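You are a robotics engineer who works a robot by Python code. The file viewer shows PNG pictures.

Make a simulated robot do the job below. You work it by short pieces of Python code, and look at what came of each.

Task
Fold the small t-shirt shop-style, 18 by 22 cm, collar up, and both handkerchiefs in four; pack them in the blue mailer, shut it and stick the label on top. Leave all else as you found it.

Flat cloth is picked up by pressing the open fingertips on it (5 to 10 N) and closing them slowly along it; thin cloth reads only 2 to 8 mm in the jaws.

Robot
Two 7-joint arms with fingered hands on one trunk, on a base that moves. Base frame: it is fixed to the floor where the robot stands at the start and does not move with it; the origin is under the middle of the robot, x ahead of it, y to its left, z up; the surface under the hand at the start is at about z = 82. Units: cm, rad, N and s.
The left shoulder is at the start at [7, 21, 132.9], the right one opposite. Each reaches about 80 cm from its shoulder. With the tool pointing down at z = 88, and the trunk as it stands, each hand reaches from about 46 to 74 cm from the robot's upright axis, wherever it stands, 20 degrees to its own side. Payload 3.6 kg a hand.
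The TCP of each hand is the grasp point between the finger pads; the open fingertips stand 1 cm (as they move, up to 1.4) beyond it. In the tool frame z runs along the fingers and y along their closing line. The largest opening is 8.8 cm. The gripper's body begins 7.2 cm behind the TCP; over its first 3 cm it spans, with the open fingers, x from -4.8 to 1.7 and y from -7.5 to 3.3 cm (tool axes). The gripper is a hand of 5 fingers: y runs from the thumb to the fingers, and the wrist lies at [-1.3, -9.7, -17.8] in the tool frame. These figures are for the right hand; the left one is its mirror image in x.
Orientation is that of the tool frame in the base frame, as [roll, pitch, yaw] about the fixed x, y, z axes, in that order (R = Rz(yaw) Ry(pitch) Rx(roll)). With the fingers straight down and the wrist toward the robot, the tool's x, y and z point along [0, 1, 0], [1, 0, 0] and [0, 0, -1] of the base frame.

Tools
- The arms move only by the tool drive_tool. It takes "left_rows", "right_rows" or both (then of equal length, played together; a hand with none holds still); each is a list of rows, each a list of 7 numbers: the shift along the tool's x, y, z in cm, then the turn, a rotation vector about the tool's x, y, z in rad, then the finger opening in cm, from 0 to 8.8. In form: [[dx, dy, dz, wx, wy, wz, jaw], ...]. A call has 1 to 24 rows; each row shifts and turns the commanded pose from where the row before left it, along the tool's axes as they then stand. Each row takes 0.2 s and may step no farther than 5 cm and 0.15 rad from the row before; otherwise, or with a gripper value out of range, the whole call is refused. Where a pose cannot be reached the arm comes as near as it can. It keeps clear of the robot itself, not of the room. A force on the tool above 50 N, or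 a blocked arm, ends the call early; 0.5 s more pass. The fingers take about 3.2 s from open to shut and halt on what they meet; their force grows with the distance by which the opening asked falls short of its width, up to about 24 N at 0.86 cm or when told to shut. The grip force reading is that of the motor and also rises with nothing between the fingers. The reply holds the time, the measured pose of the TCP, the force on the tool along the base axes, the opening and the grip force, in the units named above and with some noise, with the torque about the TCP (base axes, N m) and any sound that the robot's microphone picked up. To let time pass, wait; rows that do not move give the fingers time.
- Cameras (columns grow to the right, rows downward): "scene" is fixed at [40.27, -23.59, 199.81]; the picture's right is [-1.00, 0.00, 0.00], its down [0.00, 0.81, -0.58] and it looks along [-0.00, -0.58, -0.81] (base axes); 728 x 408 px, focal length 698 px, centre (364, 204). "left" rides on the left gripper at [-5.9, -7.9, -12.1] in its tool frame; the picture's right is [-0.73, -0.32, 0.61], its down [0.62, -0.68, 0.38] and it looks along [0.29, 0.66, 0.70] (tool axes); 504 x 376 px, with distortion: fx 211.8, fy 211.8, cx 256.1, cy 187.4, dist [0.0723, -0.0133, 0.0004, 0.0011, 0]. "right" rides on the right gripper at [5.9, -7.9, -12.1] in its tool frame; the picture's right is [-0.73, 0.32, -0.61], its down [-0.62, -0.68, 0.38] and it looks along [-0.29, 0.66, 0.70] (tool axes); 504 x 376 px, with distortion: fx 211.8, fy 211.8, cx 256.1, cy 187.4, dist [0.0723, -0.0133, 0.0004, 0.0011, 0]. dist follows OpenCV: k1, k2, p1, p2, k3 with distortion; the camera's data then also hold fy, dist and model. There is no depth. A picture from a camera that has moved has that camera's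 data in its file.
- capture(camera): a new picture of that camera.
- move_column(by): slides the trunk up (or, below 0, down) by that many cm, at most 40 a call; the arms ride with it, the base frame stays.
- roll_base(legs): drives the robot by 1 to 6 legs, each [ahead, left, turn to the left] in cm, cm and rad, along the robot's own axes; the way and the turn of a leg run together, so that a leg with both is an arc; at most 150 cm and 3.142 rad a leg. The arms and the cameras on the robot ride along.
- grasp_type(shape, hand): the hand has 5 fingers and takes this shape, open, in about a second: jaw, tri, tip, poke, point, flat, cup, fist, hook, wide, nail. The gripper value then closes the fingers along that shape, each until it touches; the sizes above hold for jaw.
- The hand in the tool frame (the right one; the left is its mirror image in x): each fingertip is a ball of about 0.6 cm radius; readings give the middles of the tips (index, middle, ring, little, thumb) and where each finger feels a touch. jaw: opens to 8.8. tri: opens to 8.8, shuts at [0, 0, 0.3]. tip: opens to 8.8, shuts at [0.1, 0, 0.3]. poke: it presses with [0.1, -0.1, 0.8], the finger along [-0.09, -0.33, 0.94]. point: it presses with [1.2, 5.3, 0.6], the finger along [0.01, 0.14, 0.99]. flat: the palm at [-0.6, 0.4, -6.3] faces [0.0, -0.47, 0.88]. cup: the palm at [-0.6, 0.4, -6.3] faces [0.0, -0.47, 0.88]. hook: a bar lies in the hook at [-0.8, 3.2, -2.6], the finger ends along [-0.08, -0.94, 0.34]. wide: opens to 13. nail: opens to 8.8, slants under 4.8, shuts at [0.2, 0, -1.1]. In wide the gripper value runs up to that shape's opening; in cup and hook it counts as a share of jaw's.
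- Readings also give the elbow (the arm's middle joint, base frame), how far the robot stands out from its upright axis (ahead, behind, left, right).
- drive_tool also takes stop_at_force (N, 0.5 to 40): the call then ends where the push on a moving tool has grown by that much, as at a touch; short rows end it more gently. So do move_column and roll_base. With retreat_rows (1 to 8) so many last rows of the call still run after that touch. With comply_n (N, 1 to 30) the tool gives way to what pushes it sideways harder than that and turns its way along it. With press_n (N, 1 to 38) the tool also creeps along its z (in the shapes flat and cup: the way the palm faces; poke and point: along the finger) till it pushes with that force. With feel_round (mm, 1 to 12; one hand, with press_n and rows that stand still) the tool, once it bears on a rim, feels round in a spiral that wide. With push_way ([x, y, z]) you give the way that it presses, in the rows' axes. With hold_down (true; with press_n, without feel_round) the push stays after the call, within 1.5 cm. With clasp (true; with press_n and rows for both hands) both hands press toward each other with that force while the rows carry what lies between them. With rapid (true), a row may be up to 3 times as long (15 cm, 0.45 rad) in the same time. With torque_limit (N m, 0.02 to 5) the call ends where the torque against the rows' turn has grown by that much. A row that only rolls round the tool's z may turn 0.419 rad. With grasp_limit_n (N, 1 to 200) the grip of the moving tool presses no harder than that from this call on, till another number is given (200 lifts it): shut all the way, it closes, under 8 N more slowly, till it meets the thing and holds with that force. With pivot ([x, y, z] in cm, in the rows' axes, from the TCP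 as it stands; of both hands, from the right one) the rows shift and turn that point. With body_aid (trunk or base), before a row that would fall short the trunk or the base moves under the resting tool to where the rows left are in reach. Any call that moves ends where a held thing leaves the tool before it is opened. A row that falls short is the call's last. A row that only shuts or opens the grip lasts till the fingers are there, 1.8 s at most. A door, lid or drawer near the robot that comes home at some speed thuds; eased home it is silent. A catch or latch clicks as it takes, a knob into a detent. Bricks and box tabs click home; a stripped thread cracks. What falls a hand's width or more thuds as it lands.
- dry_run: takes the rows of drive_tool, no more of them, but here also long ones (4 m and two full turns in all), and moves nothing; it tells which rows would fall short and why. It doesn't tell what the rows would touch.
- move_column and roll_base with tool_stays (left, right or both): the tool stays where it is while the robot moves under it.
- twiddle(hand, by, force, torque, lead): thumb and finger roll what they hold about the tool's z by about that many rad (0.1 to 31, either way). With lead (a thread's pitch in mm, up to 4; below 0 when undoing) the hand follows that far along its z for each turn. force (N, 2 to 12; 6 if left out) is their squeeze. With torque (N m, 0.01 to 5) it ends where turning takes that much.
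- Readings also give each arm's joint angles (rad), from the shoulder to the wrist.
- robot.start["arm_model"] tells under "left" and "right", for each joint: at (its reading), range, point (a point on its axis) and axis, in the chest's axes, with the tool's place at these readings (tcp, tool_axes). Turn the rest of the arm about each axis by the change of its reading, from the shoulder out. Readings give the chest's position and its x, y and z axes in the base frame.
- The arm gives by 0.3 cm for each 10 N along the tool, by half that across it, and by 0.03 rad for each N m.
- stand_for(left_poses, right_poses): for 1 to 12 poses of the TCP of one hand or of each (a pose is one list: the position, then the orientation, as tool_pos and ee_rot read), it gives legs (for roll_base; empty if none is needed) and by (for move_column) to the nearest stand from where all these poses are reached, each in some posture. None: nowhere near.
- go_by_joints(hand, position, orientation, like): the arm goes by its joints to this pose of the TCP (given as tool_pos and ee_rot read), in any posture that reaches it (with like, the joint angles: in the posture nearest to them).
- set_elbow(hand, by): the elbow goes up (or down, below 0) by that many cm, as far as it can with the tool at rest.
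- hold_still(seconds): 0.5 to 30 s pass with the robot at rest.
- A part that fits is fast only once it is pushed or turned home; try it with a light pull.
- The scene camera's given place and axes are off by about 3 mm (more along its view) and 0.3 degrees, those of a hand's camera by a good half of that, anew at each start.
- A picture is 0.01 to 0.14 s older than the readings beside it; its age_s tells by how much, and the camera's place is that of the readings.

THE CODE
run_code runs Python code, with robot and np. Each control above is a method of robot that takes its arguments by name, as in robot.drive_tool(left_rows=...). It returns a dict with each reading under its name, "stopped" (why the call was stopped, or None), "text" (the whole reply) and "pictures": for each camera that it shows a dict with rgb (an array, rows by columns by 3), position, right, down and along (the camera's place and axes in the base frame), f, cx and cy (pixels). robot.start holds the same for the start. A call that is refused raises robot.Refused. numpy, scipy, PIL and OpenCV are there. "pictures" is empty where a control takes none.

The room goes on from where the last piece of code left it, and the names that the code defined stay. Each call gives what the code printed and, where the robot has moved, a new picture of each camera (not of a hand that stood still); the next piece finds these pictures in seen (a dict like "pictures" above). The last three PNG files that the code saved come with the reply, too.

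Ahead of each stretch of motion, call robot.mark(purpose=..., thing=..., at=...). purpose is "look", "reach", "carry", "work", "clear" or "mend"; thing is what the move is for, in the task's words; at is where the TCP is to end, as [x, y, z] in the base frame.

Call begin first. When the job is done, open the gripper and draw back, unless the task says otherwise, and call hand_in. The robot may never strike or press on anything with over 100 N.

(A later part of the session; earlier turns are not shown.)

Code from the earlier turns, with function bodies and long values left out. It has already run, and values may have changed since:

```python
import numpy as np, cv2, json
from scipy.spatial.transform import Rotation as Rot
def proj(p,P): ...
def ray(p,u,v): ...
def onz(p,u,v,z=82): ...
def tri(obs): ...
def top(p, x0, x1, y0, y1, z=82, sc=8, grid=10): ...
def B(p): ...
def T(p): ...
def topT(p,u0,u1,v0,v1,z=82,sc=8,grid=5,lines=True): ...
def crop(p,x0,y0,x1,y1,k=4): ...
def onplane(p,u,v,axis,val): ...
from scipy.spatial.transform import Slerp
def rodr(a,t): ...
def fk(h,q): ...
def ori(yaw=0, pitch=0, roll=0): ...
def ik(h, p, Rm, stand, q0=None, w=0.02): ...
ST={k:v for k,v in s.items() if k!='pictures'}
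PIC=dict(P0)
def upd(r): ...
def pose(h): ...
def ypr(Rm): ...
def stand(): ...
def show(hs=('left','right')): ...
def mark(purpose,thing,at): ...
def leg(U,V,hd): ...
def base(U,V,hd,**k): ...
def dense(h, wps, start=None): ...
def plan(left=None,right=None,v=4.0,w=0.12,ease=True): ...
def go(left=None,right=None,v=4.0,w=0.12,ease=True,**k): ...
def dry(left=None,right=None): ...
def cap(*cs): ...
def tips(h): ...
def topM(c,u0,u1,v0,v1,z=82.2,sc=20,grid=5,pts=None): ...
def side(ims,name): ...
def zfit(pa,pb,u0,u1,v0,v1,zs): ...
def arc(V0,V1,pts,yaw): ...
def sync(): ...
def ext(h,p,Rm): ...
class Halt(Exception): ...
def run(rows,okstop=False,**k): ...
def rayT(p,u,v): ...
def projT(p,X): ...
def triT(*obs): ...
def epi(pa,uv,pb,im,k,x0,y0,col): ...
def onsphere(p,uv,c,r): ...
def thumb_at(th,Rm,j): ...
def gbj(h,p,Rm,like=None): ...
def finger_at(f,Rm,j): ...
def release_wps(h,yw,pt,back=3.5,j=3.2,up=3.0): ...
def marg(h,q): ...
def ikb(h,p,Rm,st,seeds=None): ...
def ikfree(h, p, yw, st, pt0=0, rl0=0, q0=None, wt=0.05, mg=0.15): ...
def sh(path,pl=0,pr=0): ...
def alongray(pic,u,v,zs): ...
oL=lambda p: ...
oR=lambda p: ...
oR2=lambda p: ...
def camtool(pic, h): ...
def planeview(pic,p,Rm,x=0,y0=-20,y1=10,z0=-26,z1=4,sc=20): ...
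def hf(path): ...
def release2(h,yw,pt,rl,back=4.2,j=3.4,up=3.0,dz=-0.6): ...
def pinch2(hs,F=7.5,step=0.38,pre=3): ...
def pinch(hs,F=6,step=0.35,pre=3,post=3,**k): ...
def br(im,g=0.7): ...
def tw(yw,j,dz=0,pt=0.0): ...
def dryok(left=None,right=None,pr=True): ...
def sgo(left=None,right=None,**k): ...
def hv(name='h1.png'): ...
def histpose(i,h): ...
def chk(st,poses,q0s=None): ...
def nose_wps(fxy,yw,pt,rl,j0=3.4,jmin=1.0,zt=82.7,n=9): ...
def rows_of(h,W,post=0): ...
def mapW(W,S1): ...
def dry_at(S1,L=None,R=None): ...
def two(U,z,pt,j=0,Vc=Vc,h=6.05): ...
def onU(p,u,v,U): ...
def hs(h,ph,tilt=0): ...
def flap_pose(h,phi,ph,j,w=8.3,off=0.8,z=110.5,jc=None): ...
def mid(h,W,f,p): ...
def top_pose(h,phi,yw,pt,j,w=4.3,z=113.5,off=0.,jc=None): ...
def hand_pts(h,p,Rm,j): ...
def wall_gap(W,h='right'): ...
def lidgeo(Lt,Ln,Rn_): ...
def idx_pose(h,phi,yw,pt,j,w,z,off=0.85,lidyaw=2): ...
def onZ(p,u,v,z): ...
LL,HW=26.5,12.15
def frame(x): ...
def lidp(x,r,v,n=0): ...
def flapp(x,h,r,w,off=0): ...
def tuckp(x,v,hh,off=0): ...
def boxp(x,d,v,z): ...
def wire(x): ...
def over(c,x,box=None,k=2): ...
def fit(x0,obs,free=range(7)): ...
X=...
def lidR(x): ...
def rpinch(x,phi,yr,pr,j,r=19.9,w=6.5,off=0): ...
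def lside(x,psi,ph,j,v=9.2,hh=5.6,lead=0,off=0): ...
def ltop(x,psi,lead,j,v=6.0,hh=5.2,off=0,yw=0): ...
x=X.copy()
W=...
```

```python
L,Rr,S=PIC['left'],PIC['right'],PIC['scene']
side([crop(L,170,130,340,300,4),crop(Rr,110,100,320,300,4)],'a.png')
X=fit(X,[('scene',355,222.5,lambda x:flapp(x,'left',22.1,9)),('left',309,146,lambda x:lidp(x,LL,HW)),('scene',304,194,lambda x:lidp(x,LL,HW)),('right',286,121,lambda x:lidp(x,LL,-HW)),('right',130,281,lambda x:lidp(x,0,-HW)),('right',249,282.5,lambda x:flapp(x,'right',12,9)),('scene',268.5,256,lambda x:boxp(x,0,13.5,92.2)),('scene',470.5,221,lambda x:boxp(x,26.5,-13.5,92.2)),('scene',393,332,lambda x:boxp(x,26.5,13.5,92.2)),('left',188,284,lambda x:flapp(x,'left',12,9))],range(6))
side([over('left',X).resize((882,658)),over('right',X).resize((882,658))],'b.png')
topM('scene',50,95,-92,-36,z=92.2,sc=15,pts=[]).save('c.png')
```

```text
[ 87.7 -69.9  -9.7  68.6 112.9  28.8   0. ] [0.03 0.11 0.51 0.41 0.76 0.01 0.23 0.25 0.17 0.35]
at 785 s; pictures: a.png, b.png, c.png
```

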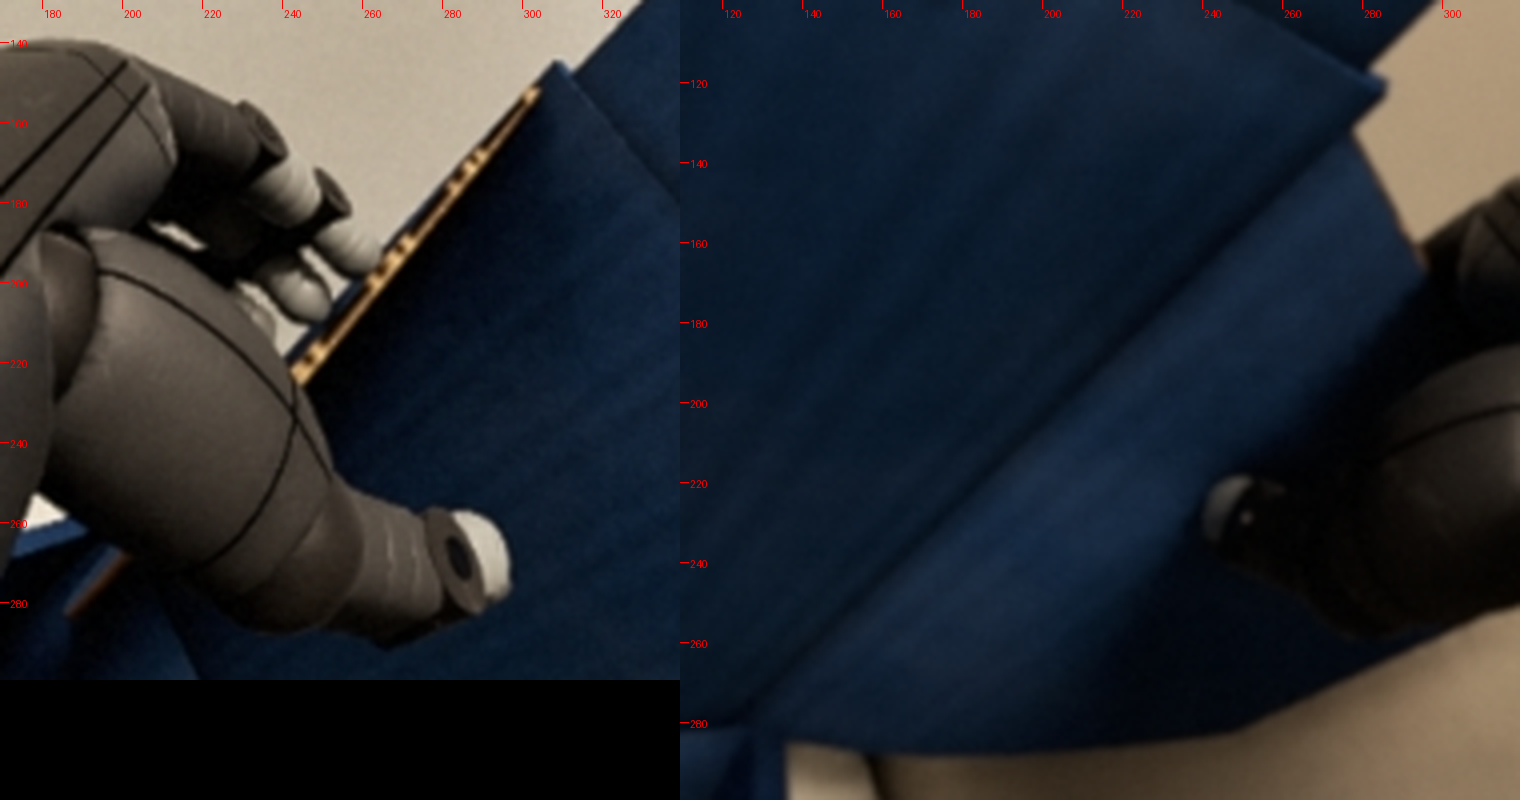

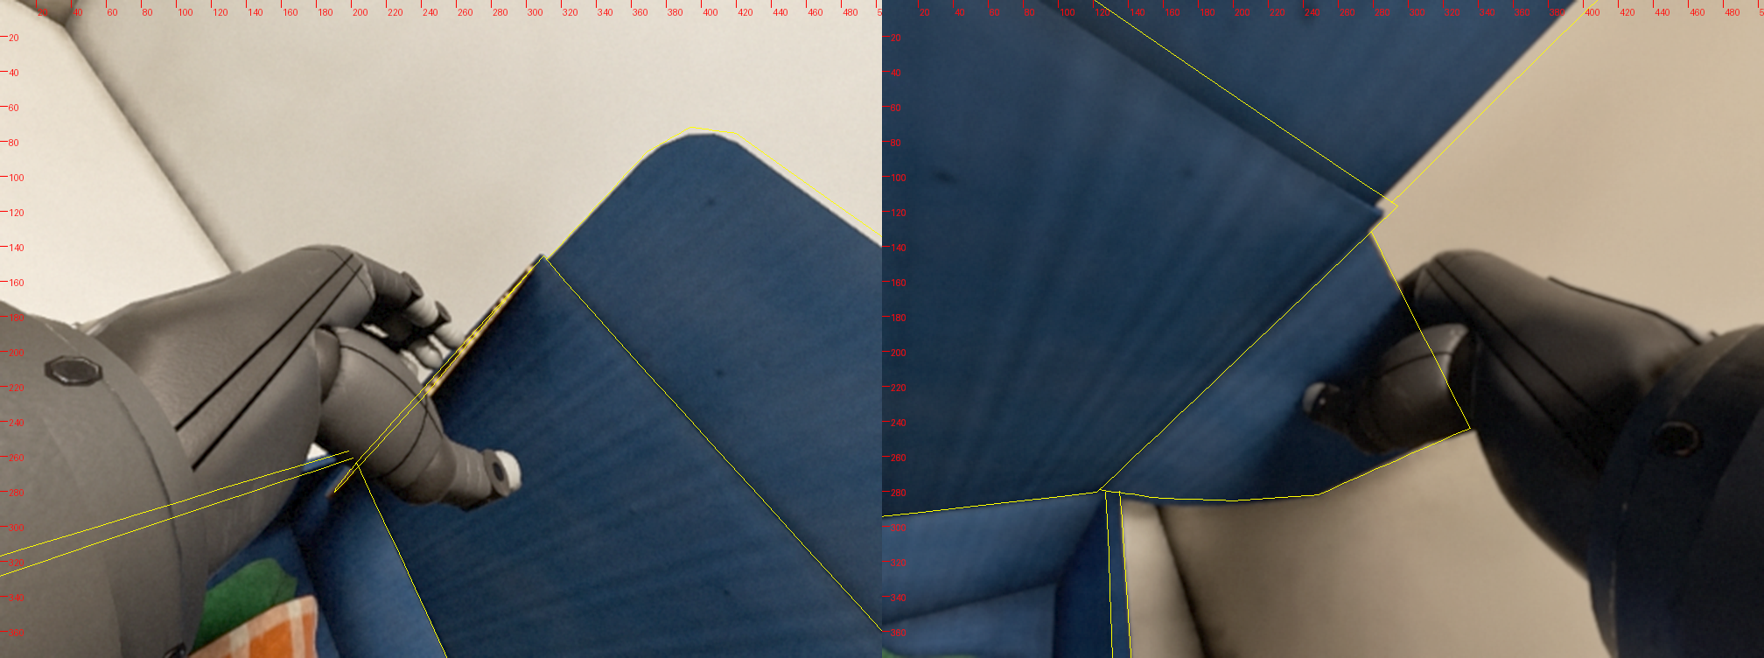

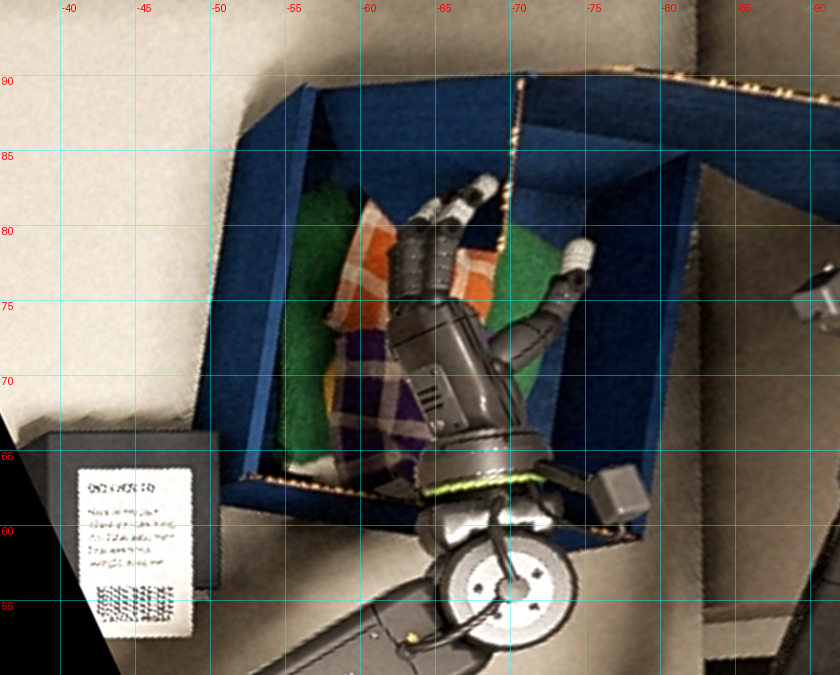

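```python
def lcorner(x,psi,beta,lead,j,v=8.3,hh=5.0,off=0,back=0):
    x=np.array(x,float);x[6]=psi
    Rm=lidR(x)@Rot.from_euler('y',-(psi+lead),degrees=True).as_matrix()@Rot.from_euler('x',beta,degrees=True).as_matrix()@hs('left',0)
    return (tuckp(x,v,hh,off)-back*Rm[:,2],Rm,j)
x2=X.copy();x2[:4]=[85,-68,0,84]
for be in(25,40):
    print(be);chk(stand(),{'left':[lcorner(X,0,be,8,0,back=7)[:2],lcorner(X,0,be,8,0)[:2]]+[lcorner(x2,ps,be,ld,0)[:2] for ps,ld in((0,8),(30,15),(60,15),(90,0),(120,-20),(140,-40))]})
A=lcorner(X,0,35,8,4.5,back=7)
R_=pose('left')[1];sl=Slerp([0,1],Rot.from_matrix([R_,A[1]]))
W=[(np.array([71.8,-56,114.2]),sl(.1).as_matrix(),5),(np.array([71.5,-50.8,120.5]),sl(.55).as_matrix(),4.8),A]
chk(stand(),{'left':[w[:2] for w in W]});print(dryok(W,None))
```

```text
25
l [ 77. -53. 124.] e 0.0 q [ 0.43  0.39 -0.21  1.94  1.16 -0.76  0.46] mg 0.57 4 elb [ 48. -23. 109.] wr [ 69. -35. 125.]
l [ 78. -60. 122.] e 0.0 q [ 0.46  0.27 -0.35  1.84  1.   -0.66  0.48] mg 0.67 4 elb [ 48. -27. 108.] wr [ 69. -41. 122.]
l [ 82. -60. 124.] e 0.0 q [ 0.65  0.32 -0.46  1.81  0.67 -0.82  1.1 ] mg 0.59 6 elb [ 53. -26. 112.] wr [ 71. -43. 128.]
l [ 79. -60. 123.] e 0.0 q [ 0.36  0.12 -0.27  1.82  1.09 -0.42 -0.09] mg 0.52 2 elb [ 45. -31. 106.] wr [ 68. -43. 119.]
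l [ 78. -60. 121.] e 0.0 q [ 0.45  0.37 -0.6   1.61 -0.02  0.44  0.85] mg 0.77 2 elb [ 48. -24. 109.] wr [ 70. -43. 112.]
l [ 77. -60. 118.] e 0.01 q [ 0.48  0.33 -0.63  1.4  -0.04  0.79  0.65] mg 0.63 6 elb [ 48. -26. 109.] wr [ 72. -43. 108.]
l [ 78. -60. 116.] e 0.01 q [ 0.57  0.28 -0.68  1.14 -0.05  1.06  0.52] mg 0.35 6 elb [ 50. -28. 110.] wr [ 75. -43. 105.]
l [ 79. -60. 115.] e 0.01 q [ 0.61  0.25 -0.69  1.01 -0.05  1.14  0.52] mg 0.28 6 elb [ 51. -29. 110.] wr [ 76. -43. 103.]
40
l [ 77. -54. 126.] e 0.0 q [ 0.54  0.47 -0.34  2.09  0.74 -0.92  0.8 ] mg 0.42 4 elb [ 50. -21. 111.] wr [ 66. -38. 130.]
l [ 78. -60. 122.] e 0.0 q [ 0.54  0.34 -0.47  1.96  0.59 -0.81  0.8 ] mg 0.56 4 elb [ 50. -25. 110.] wr [ 67. -43. 126.]
l [ 82. -60. 124.] e 0.0 q [ 0.8   0.38 -0.6   1.84  0.54 -1.06  1.22] mg 0.36 6 elb [ 56. -25. 115.] wr [ 70. -45. 131.]
l [ 79. -60. 123.] e 0.0 q [ 0.4   0.22 -0.45  1.95  0.17 -0.49  0.73] mg 0.56 4 elb [ 46. -28. 107.] wr [ 65. -45. 122.]
l [ 78. -60. 121.] e 0.0 q [ 0.31  0.24 -0.49  1.76  0.09  0.22  0.45] mg 0.64 2 elb [ 44. -27. 106.] wr [ 66. -45. 113.]
l [ 77. -60. 118.] e 0.0 q [ 0.33  0.24 -0.53  1.53  0.03  0.62  0.34] mg 0.64 2 elb [ 45. -28. 106.] wr [ 68. -45. 107.]
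l [ 78. -60. 116.] e 0.01 q [ 0.42  0.21 -0.57  1.27  0.01  0.92  0.26] mg 0.49 6 elb [ 47. -29. 107.] wr [ 71. -45. 104.]
l [ 79. -60. 115.] e 0.01 q [ 0.47  0.19 -0.58  1.16  0.01  0.99  0.26] mg 0.43 6 elb [ 48. -30. 108.] wr [ 72. -45. 102.]
l [ 72. -56. 114.] e 0.0 q [-0.01  0.03 -0.65  2.03 -1.21 -0.9   2.52] mg 0.43 2 elb [ 33. -32. 103.] wr [ 52. -53. 113.]
l [ 72. -51. 120.] e 0.0 q [-0.01  0.26 -0.28  2.35 -0.03 -0.66  1.4 ] mg 0.16 4 elb [ 35. -25. 104.] wr [ 55. -39. 120.]
l [ 77. -54. 125.] e 0.0 q [ 0.49  0.44 -0.29  2.05  0.87 -0.85  0.7 ] mg 0.46 4 elb [ 49. -22. 110.] wr [ 67. -37. 128.]
True
at 785 s; pictures: scene
```

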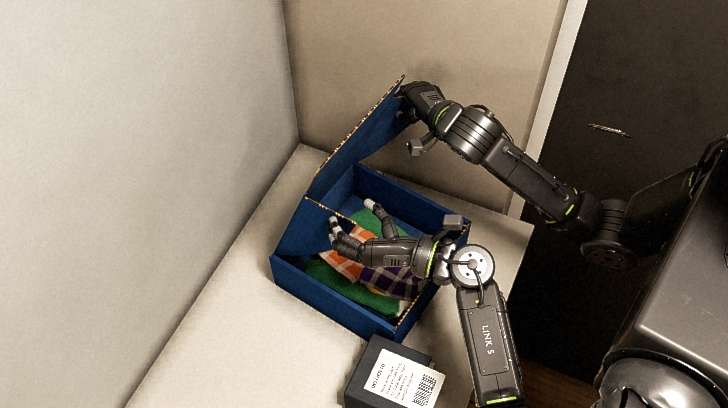

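```python
mark('reach','tuck flap of the blue mailer',A[0])
sgo(W,None,v=[2.2,3,3],w=0.13,stop_at_force=10,okstop=True)
show();cap();hv('h1.png')
crop(PIC['scene'],240,20,520,380,3).save('s1.png')
```

```text
left joints allow a turn about the tool's z of: [6.283, -3.142]|stops so far: 1, the hardest at 50 N
t 794.6 stand [ 20.97 -50.75 -10.08 133.78] stopped None
left [ 76.85 -53.78 125.19] ypr [ -9.4  29.3 -55. ] F [-0.6 -0.7  0.2] w 4.6 gf 0.0 elb [ 53. -11. 125.] q [ 1.02  0.98 -1.09  2.09  0.42 -0.41  1.69]
right [ 76.61 -83.34 109.36] ypr [-47.9  28.6  14.6] F [ 0.3 -0.7  0.2] w 0.44 gf 14.1 elb [ 35. -77. 105.] q [ 0.29  0.08 -0.2   1.91 -0.52 -1.21  0.85]
at 795 s; pictures: scene, left, h1.png, s1.png
```

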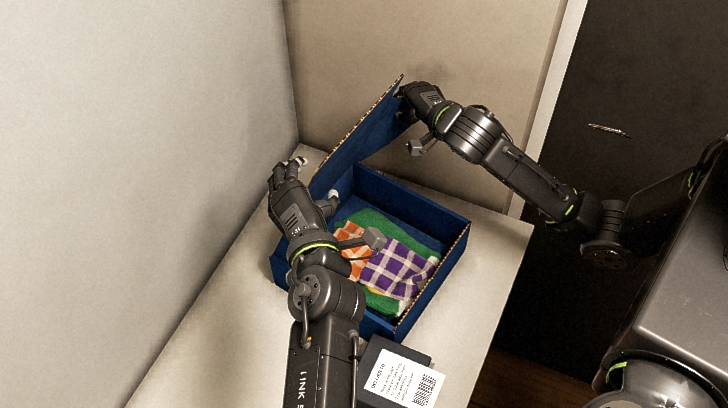

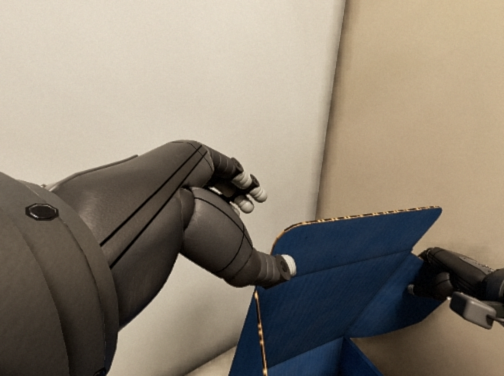

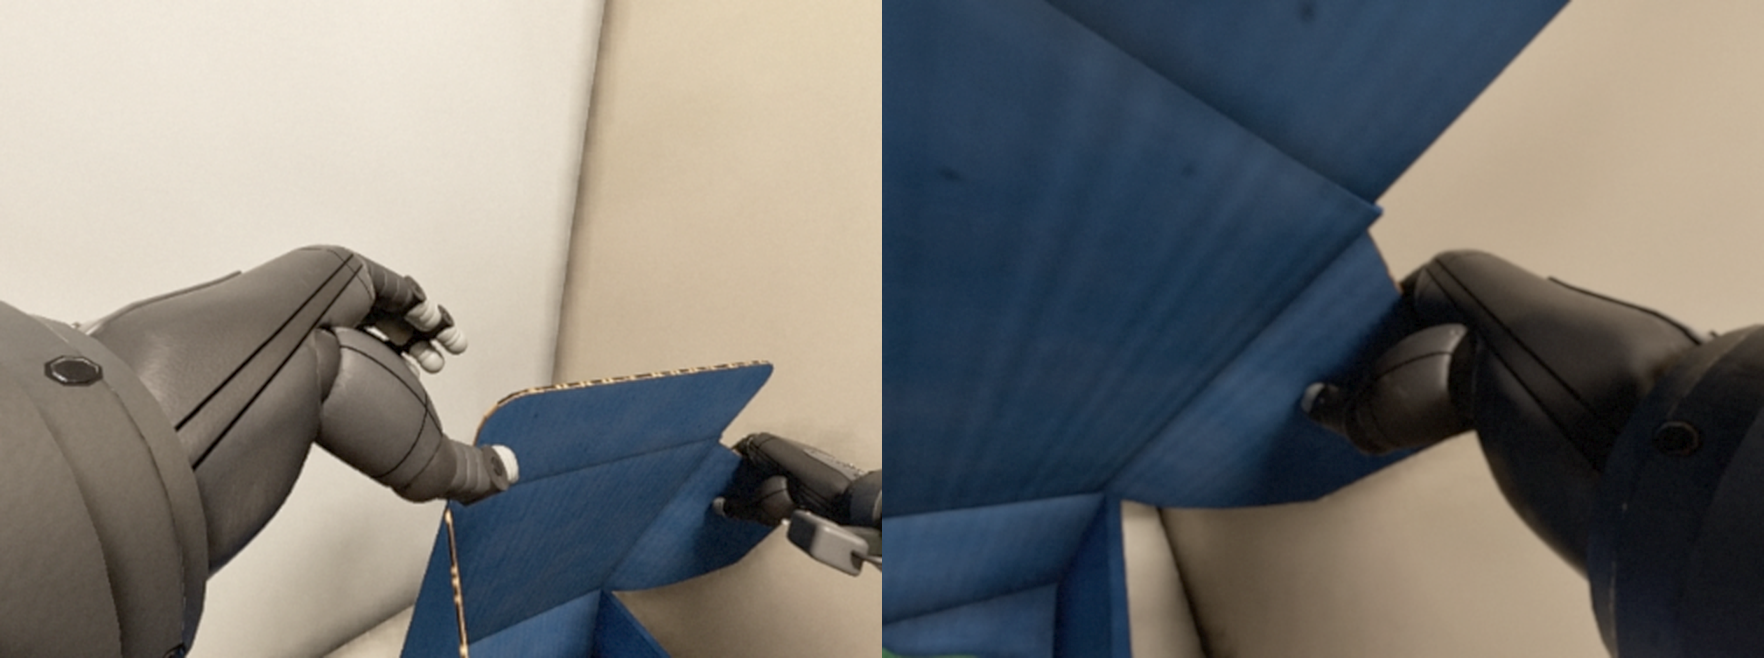

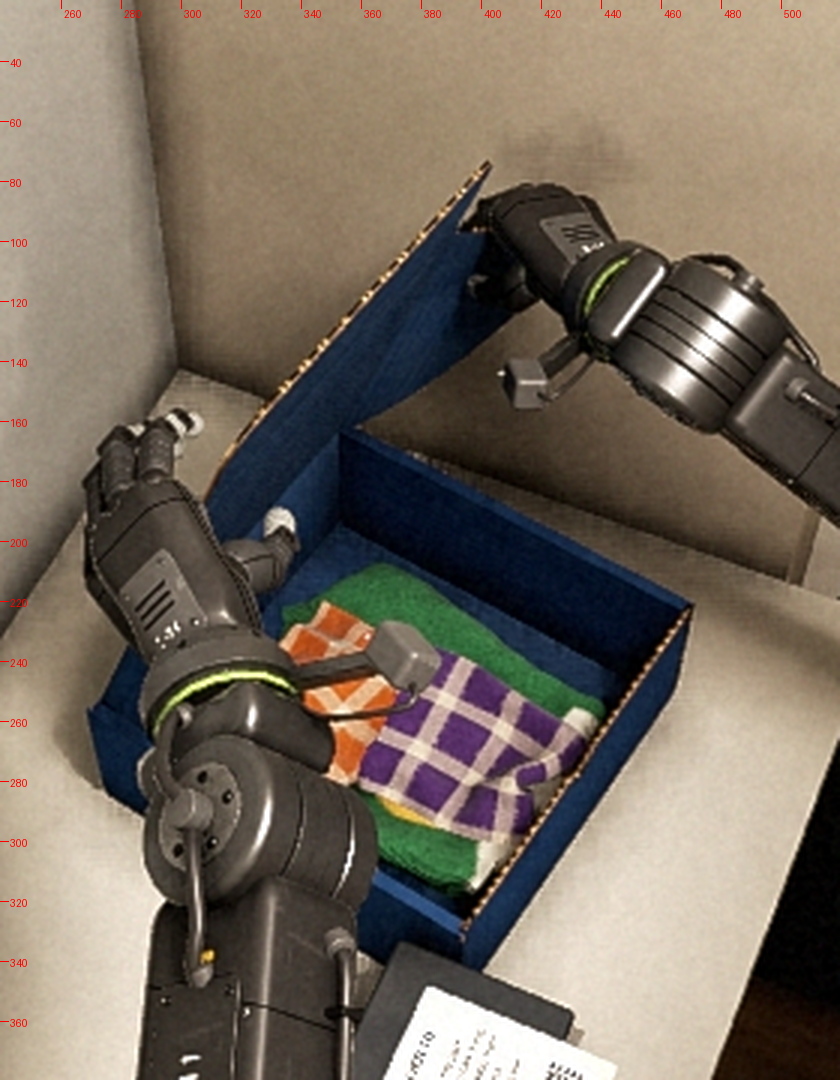

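```python
L,Rr,S=PIC['left'],PIC['right'],PIC['scene']
for f in (85,90,95,100,105,110,115):
    x=X.copy();x[4]=f;P=np.linspace(flapp(x,'left',25.5,0),flapp(x,'left',22.1,9),30);uv=projT(L,P)
    print(f,uv[0].round(0),np.interp(372,uv[:,1],uv[:,0]).round(1),uv[-1].round(0))
over('left',X,(200,160,504,376),5).save('a.png')
```

```text
85 [257. 293.] 270.1 [281. 440.]
90 [257. 293.] 275.7 [291. 435.]
95 [257. 293.] 281.4 [299. 429.]
100 [257. 293.] 287.4 [307. 423.]
105 [257. 293.] 293.6 [313. 415.]
110 [257. 293.] 300.2 [319. 407.]
115 [257. 293.] 307.4 [324. 398.]
at 795 s; pictures: a.png
```

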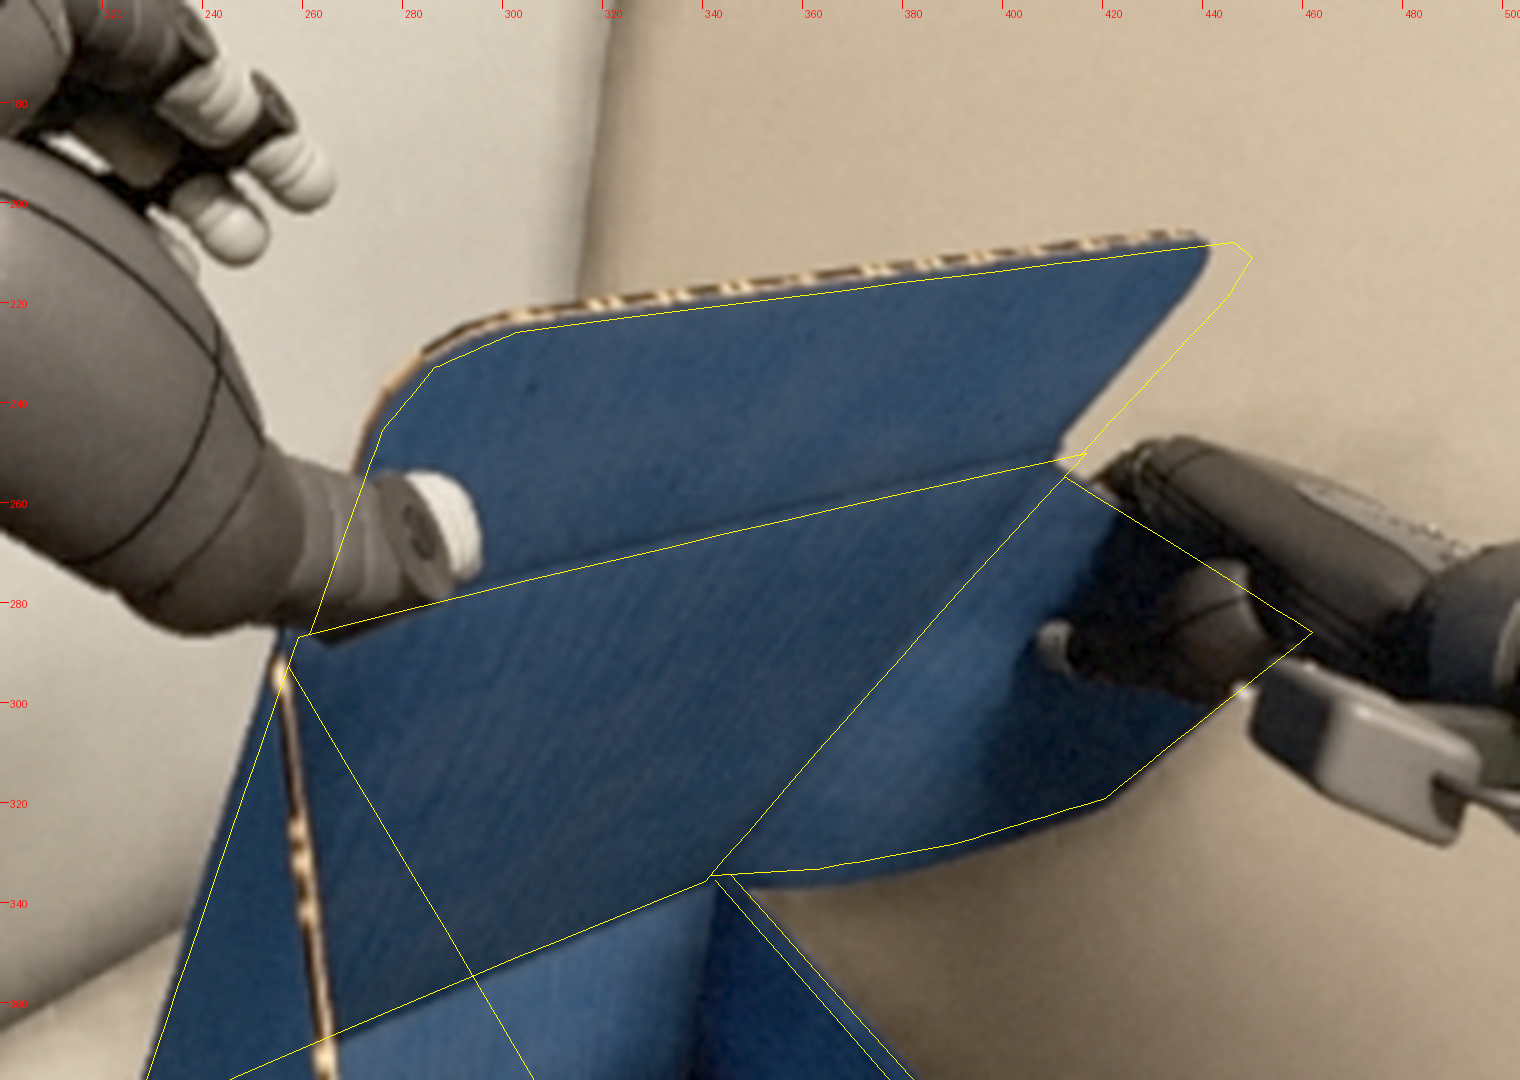

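```python
X[0]+=0.15;X[1]+=0.1;X[4]=82
def lhold(x,r,v,j,beta=20,nf=-0.55,lead=0,yw=0):
    Rm=lidR(x)@Rot.from_euler('y',-lead,degrees=True).as_matrix()@Rot.from_euler('z',yw,degrees=True).as_matrix()@Rot.from_euler('x',beta,degrees=True).as_matrix()@hs('left',0)
    return (lidp(x,r,v,nf)-Rm[:,1]*j/2,Rm,j)
W=[lhold(X,28,17.5,5.6,28,nf=-1,lead=4),lhold(X,20.6,15.5,6,nf=-.9),lhold(X,19.8,10.2,5.8,nf=-.7),lhold(X,19.8,8.8,3.4,nf=-.4),lhold(X,19.8,8.8,1.0,nf=-.2)]
chk(stand(),{'left':[w[:2] for w in W]})
mark('work','left dust flap of the blue mailer',W[-1][0])
sgo(W[:3],None,v=[3,2.6,1.6],w=0.12,stop_at_force=10,okstop=True)
r_=rows_of('left',W[3:]);rows=[]
j0=5.8
for q in r_:
    for k in range(5): rows.append([*(np.array(q[:6])/5),round(j0+(q[6]-j0)*(k+1)/5,2)])
    j0=q[6]
run({'left_rows':[[float(v) for v in q] for q in rows]+[[0,0,0,0,0,0,1.0]]},grasp_limit_n=14)
show();cap();hv('h1.png');print([l for l in ST['text'].split('\n') if 'touch' in l])
crop(PIC['scene'],240,20,520,380,3).save('s1.png')
```

```text
l [ 79. -51. 118.] e 0.0 q [ 0.35  0.39 -0.16  1.82  1.26 -0.77  0.27] mg 0.65 6 elb [ 46. -22. 108.] wr [ 70. -33. 120.]
l [ 81. -53. 111.] e 0.0 q [ 0.36  0.28 -0.18  1.51  1.55 -0.74 -0.07] mg 0.68 6 elb [ 46. -26. 107.] wr [ 73. -34. 112.]
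l [ 80. -58. 110.] e 0.0 q [ 0.38  0.19 -0.26  1.49  1.45 -0.66 -0.05] mg 0.59 2 elb [ 46. -28. 107.] wr [ 73. -39. 111.]
l [ 81. -60. 110.] e 0.0 q [ 0.41  0.17 -0.28  1.46  1.43 -0.64 -0.04] mg 0.57 2 elb [ 47. -29. 107.] wr [ 73. -41. 111.]
l [ 82. -60. 111.] e 0.0 q [ 0.45  0.16 -0.28  1.42  1.44 -0.65 -0.05] mg 0.56 2 elb [ 48. -30. 108.] wr [ 74. -41. 112.]
left joints allow a turn about the tool's z of: [1.222, -2.618]|stops so far: 1, the hardest at 50 N
left joints allow a turn about the tool's z of: [1.222, -2.443]|stops so far: 1, the hardest at 50 N
t 806.8 stand [ 20.97 -50.75 -10.08 133.78] stopped None
left [ 81.91 -59.89 110.66] ypr [ -9.7  21.3 -70.1] F [-3.3  0.4 -0.2] w 2.35 gf 6.5 elb [ 55. -19. 117.] q [ 0.87  0.63 -1.21  1.46  0.47  0.13  1.62]
right [ 76.61 -83.35 109.44] ypr [-47.9  28.5  14.5] F [ 1.2 -0.9  2.2] w 0.22 gf 14.1 elb [ 36. -77. 105.] q [ 0.3   0.08 -0.2   1.91 -0.52 -1.22  0.84]
['left_touch: [[-0.53, 0.9, 0.36], -, [2.27, 0.83, 0.09], -, [-0.12, -1.54, 0.49]]', 'right_touch: [[0.76, 0.58, 0.24], [-0.85, 0.62, 0.18], -, [-3.5, 0.97, -1.04], [0.18, 0.26, 0.25]]']
at 808 s; pictures: scene, left, h1.png, s1.png
```

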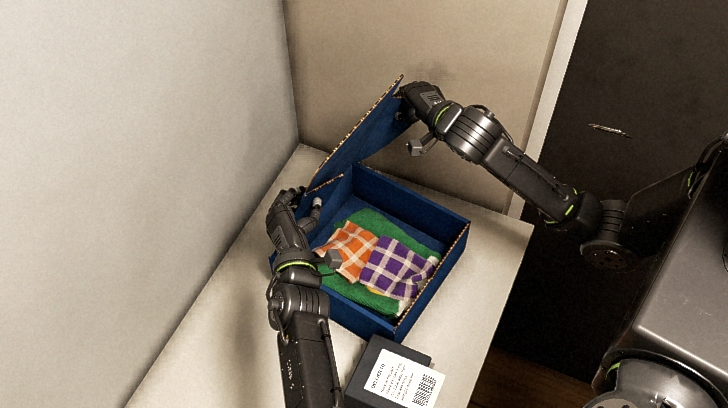

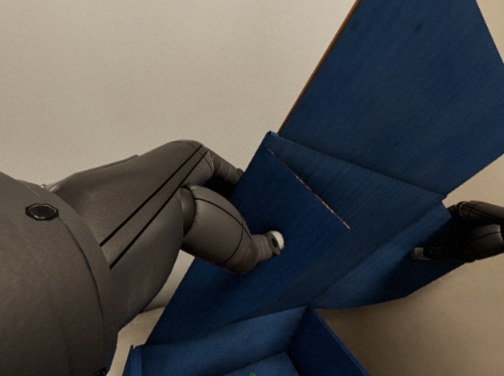

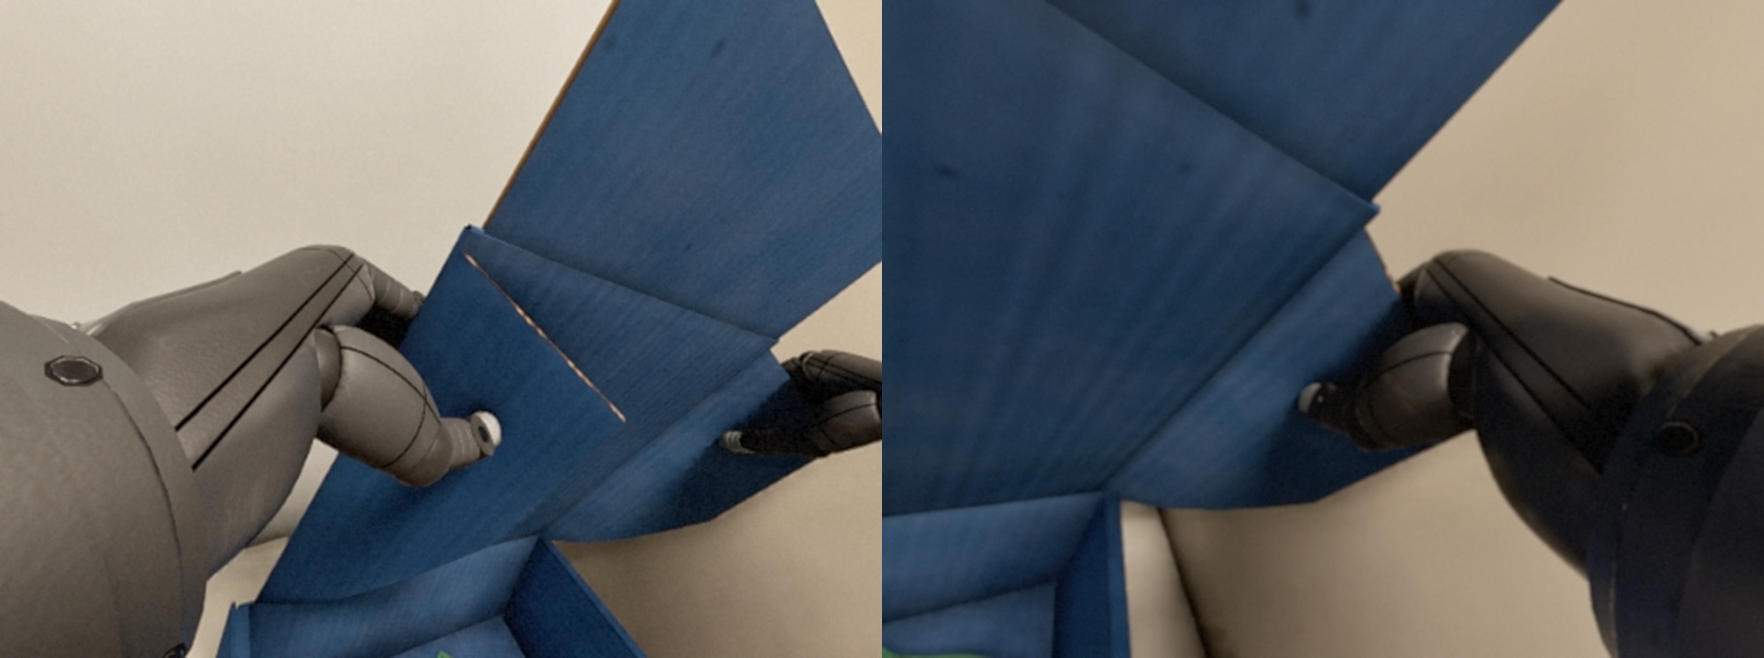

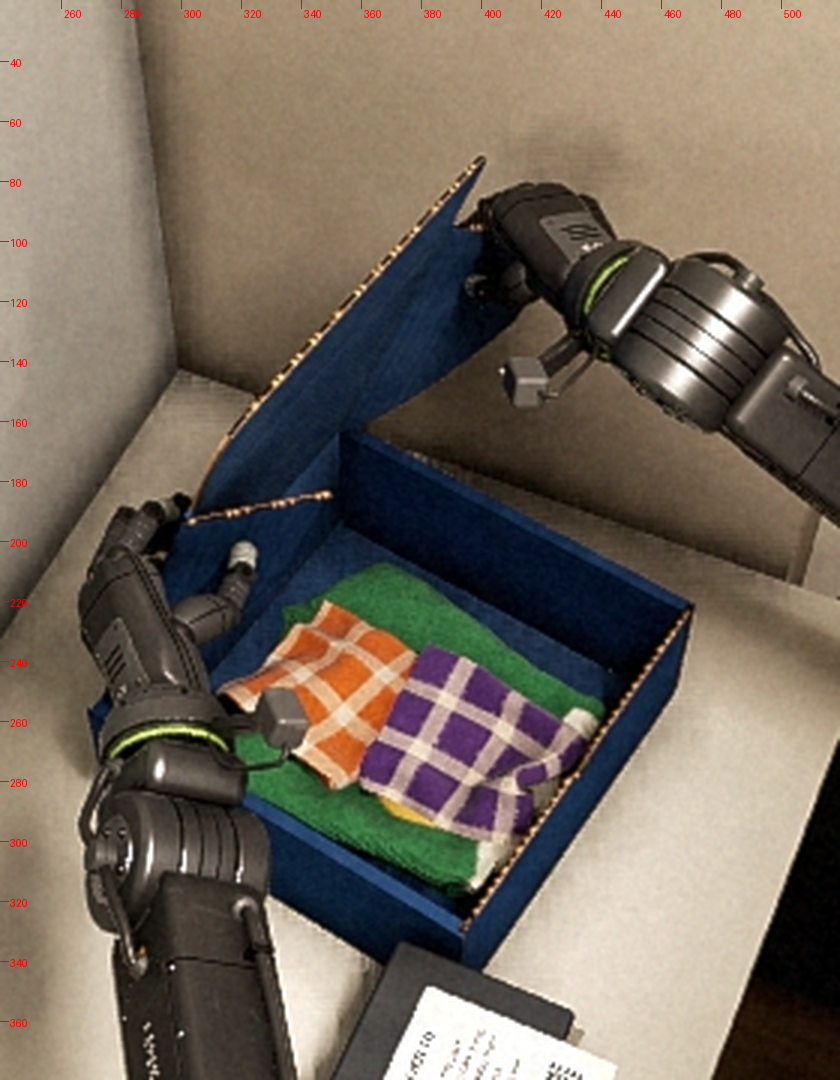

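```python
L,Rr,S=PIC['left'],PIC['right'],PIC['scene']
X=fit(X,[('scene',349.5,184.5,lambda x:flapp(x,'left',22.1,9)),('left',357,240,lambda x:flapp(x,'left',22.1,9)),('left',268,129.5,lambda x:lidp(x,LL,HW)),('left',444.5,194,lambda x:lidp(x,LL,-HW)),('right',284,118.5,lambda x:lidp(x,LL,-HW)),('right',130,281,lambda x:lidp(x,0,-HW)),('right',249,285,lambda x:flapp(x,'right',12,9)),('left',405,297,lambda x:flapp(x,'right',12,9)),('left',308,306,lambda x:lidp(x,0,-HW)),('scene',268.5,256,lambda x:boxp(x,0,13.5,92.2)),('scene',470.5,221,lambda x:boxp(x,26.5,-13.5,92.2)),('scene',393,332,lambda x:boxp(x,26.5,13.5,92.2))],range(6))
def inlid(x,P):
    O,er,ev,en,_=frame(x);return ((np.array(P)-O)@np.c_[er,ev,en]).round(2)
print(inlid(X,tips('left')));print(inlid(X,tips('right')),inlid(X,pose('right')[0]))
side([over('left',X).resize((882,658)),over('right',X).resize((882,658))],'b.png')
```

```text
[ 87.7 -70.   -9.9  70.3 153.4  33.4   0. ] [0.32 0.53 0.21 0.22 0.54 0.54 0.11 0.32 0.46 0.35 0.32 0.15]
[[20.18  8.55 -0.57]
 [18.84  9.05 -0.75]
 [17.54  9.63 -0.53]
 [16.66 11.17 -0.69]
 [19.63  8.74  2.89]]
[[ 18.74 -14.93   1.25]
 [ 18.86 -16.37   2.  ]
 [ 19.14 -17.62   2.69]
 [ 20.11 -18.49   3.36]
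 [ 18.92 -14.73   2.35]] [ 19.   -15.02   2.35]
at 808 s; pictures: b.png
```

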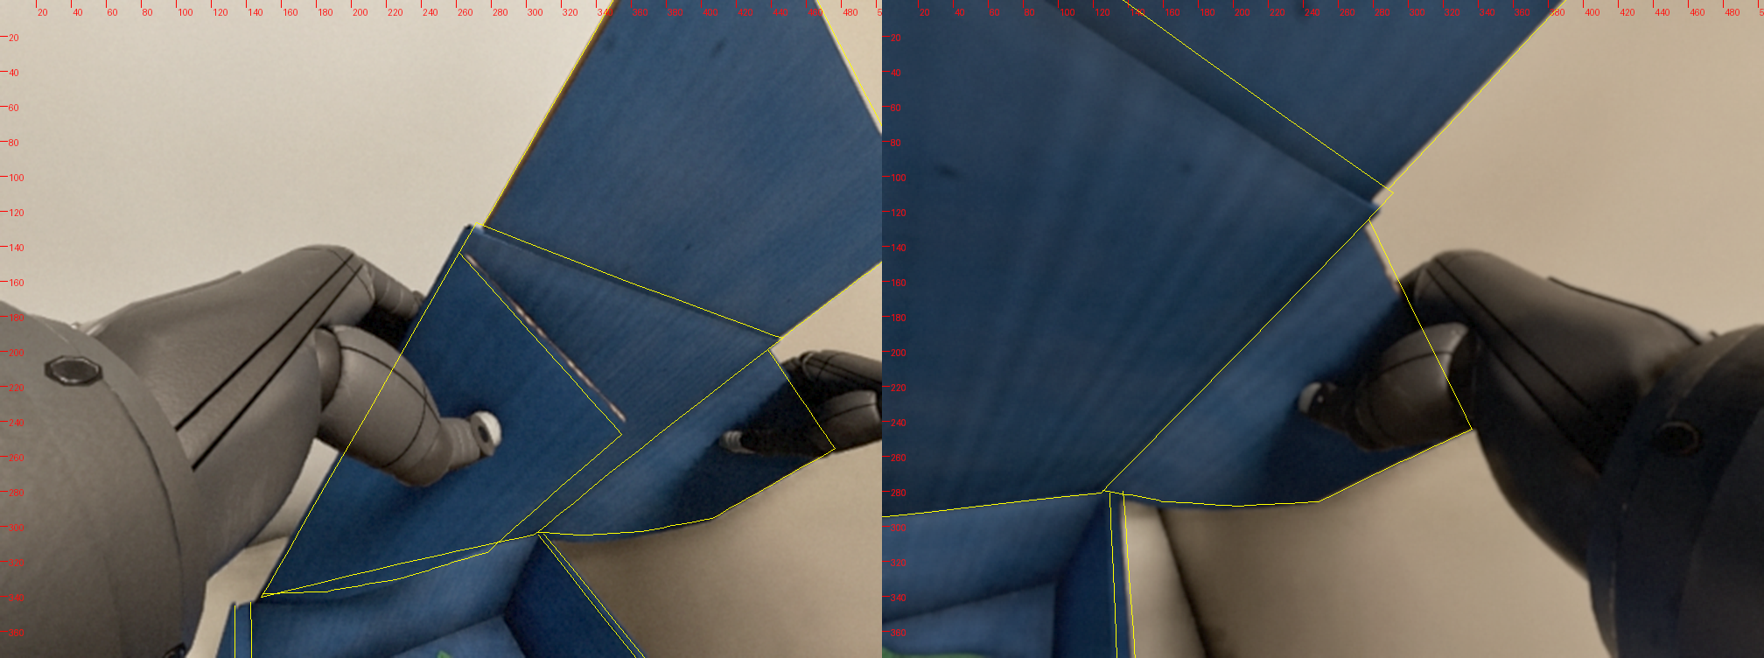

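```python
def lidT(x):
    O,er,ev,en,_=frame(x);return O,np.c_[er,ev,en]
def carry(x0,x1,p,Rm):
    O0,A0=lidT(x0);O1,A1=lidT(x1);M=A1@A0.T;return O1+M@(p-O0),M@Rm
def ridx(x,phi,yr,pr,j,r=19.5,w=6.8,off=0.85):
    x=np.array(x,float);x[5]=phi;Rm=lidR(x)@ori(yr,pr,0)
    return (flapp(x,'right',r,w,off)-Rm@np.array([0.5,j/2+.6,.35]),Rm,j)
print(ypr(lidR(X).T@pose('right')[1]))
X1=X.copy();X1[:4]=[85.6,-67.6,0,72]
pl,Rl=pose('left')
fs=[.35,.7,1,1,1,1,1]
xs=[X+(X1-X)*f for f in fs]
WL=[(*carry(X,x,pl,Rl),1.0) for x in xs]
WR=[rpinch(xs[0],42,-47,13,0,r=19,w=3.4,off=-.5),rpinch(xs[1],58,-56,13,0,r=19,w=3.4,off=-.5),rpinch(xs[2],76,-58,13,0,r=19,w=3.4,off=-.5),
    ridx(X1,88,-52,15,2.6,r=19.3,w=5.6),ridx(X1,108,-44,16,3.2),ridx(X1,130,-38,17,3.2),ridx(X1,149,-35,18,3.2)]
print(inlid(X,rpinch(X,33.4,-35,13,0,r=19,w=3.4,off=-.5)[0]))
print(wall_gap(WR));chk(stand(),{'right':[w[:2] for w in WR]});print(dryok(WL,WR))
print([w[0].round(1) for w in WL])
```

```text
[-33.71  12.43   2.21]
[ 19.   -14.71   2.29]
[ 2.1  2.9  4.1  5.5  5.9  7.8 10.1 11.3]
r [ 77. -82. 109.] e 0.0 q [ 0.35 -0.13 -0.12  1.82 -0.77 -1.25  0.87] mg 0.16 6 elb [ 38. -70. 106.] wr [ 63. -72. 120.]
r [ 77. -81. 109.] e 0.0 q [ 0.37 -0.2  -0.12  1.78 -0.86 -1.31  0.94] mg 0.1 6 elb [ 39. -68. 107.] wr [ 64. -70. 121.]
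r [ 76. -80. 109.] e 0.0 q [ 0.37 -0.22 -0.13  1.79 -0.86 -1.33  0.93] mg 0.09 6 elb [ 38. -68. 107.] wr [ 64. -69. 121.]
r [ 73. -80. 108.] e 0.0 q [ 0.2  -0.16 -0.18  1.96 -0.81 -1.26  0.87] mg 0.15 6 elb [ 34. -69. 105.] wr [ 59. -69. 119.]
r [ 71. -77. 108.] e 0.0 q [ 0.11 -0.12 -0.25  2.05 -0.77 -1.2   0.82] mg 0.21 6 elb [ 31. -69. 104.] wr [ 56. -68. 118.]
r [ 72. -75. 108.] e 0.0 q [ 0.11 -0.09 -0.3   2.04 -0.74 -1.16  0.79] mg 0.26 6 elb [ 31. -70. 104.] wr [ 56. -67. 118.]
r [ 74. -74. 109.] e 0.0 q [ 0.14 -0.09 -0.34  2.   -0.75 -1.13  0.79] mg 0.28 6 elb [ 32. -70. 104.] wr [ 57. -66. 118.]
True
[array([ 80.8, -59.4, 110.7]), array([ 79.7, -59. , 110.8]), array([ 78.7, -58.6, 110.9]), array([ 78.7, -58.6, 110.9]), array([ 78.7, -58.6, 110.9]), array([ 78.7, -58.6, 110.9]), array([ 78.7, -58.6, 110.9])]
at 808 s; pictures: scene, left
```

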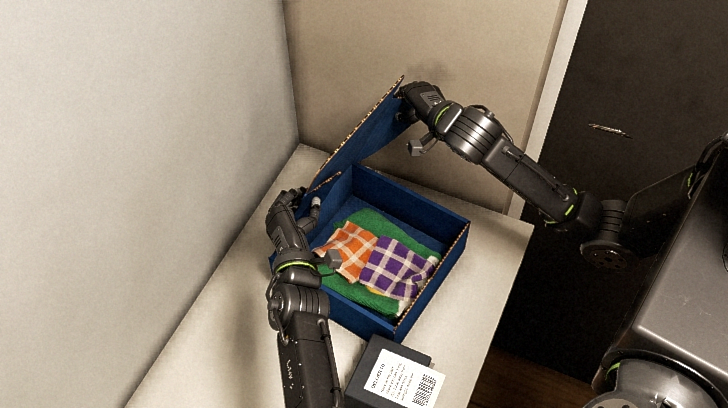

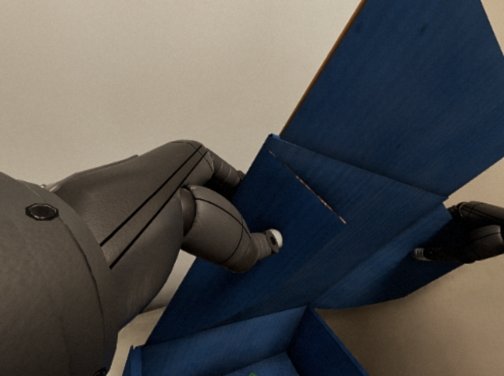

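```python
mark('work','right dust flap of the blue mailer',WR[2][0])
sgo(WL[:3],WR[:3],v=0.6,w=0.06,stop_at_force=14,okstop=True)
show();cap();hv('h1.png');print([l for l in ST['text'].split('\n') if 'touch' in l])
x=X1.copy();x[4]=160;x[5]=76
over('scene',x,(240,20,520,380),3).save('s1.png')
```

```text
left joints allow a turn about the tool's z of: [1.92, -3.316]|right joints allow a turn about the tool's z of: [0.0, -4.887]|stops so far: 1, the hardest at 50 N
t 810.7 stand [ 20.97 -50.75 -10.08 133.78] stopped None
left [ 78.81 -58.43 110.9 ] ypr [ -0.2  20.  -69.9] F [ 0.9  2.2 -0.5] w 1.03 gf 0.7 elb [ 49. -19. 111.] q [ 0.48  0.57 -0.78  1.74  0.32 -0.19  1.5 ]
right [ 76.38 -80.12 109.31] ypr [-63.4  22.   16.7] F [-0.7 -3.5  0.6] w 0.22 gf 13.9 elb [ 38. -71. 106.] q [ 0.36 -0.12 -0.23  1.82 -0.8  -1.41  1.  ]
['left_touch: [[-0.54, 0.58, 0.36], [0.86, 0.4, 0.25], [2.28, 0.43, 0.06], -, [-0.02, -0.87, 0.37]]', 'right_touch: [[0.54, 0.54, 0.27], [-0.9, 0.58, 0.18], [-2.28, 0.8, -0.13], [-3.6, 1.16, -1.07], [0.1, 0.23, 0.23]]']
at 811 s; pictures: scene, right, left, h1.png, s1.png
```

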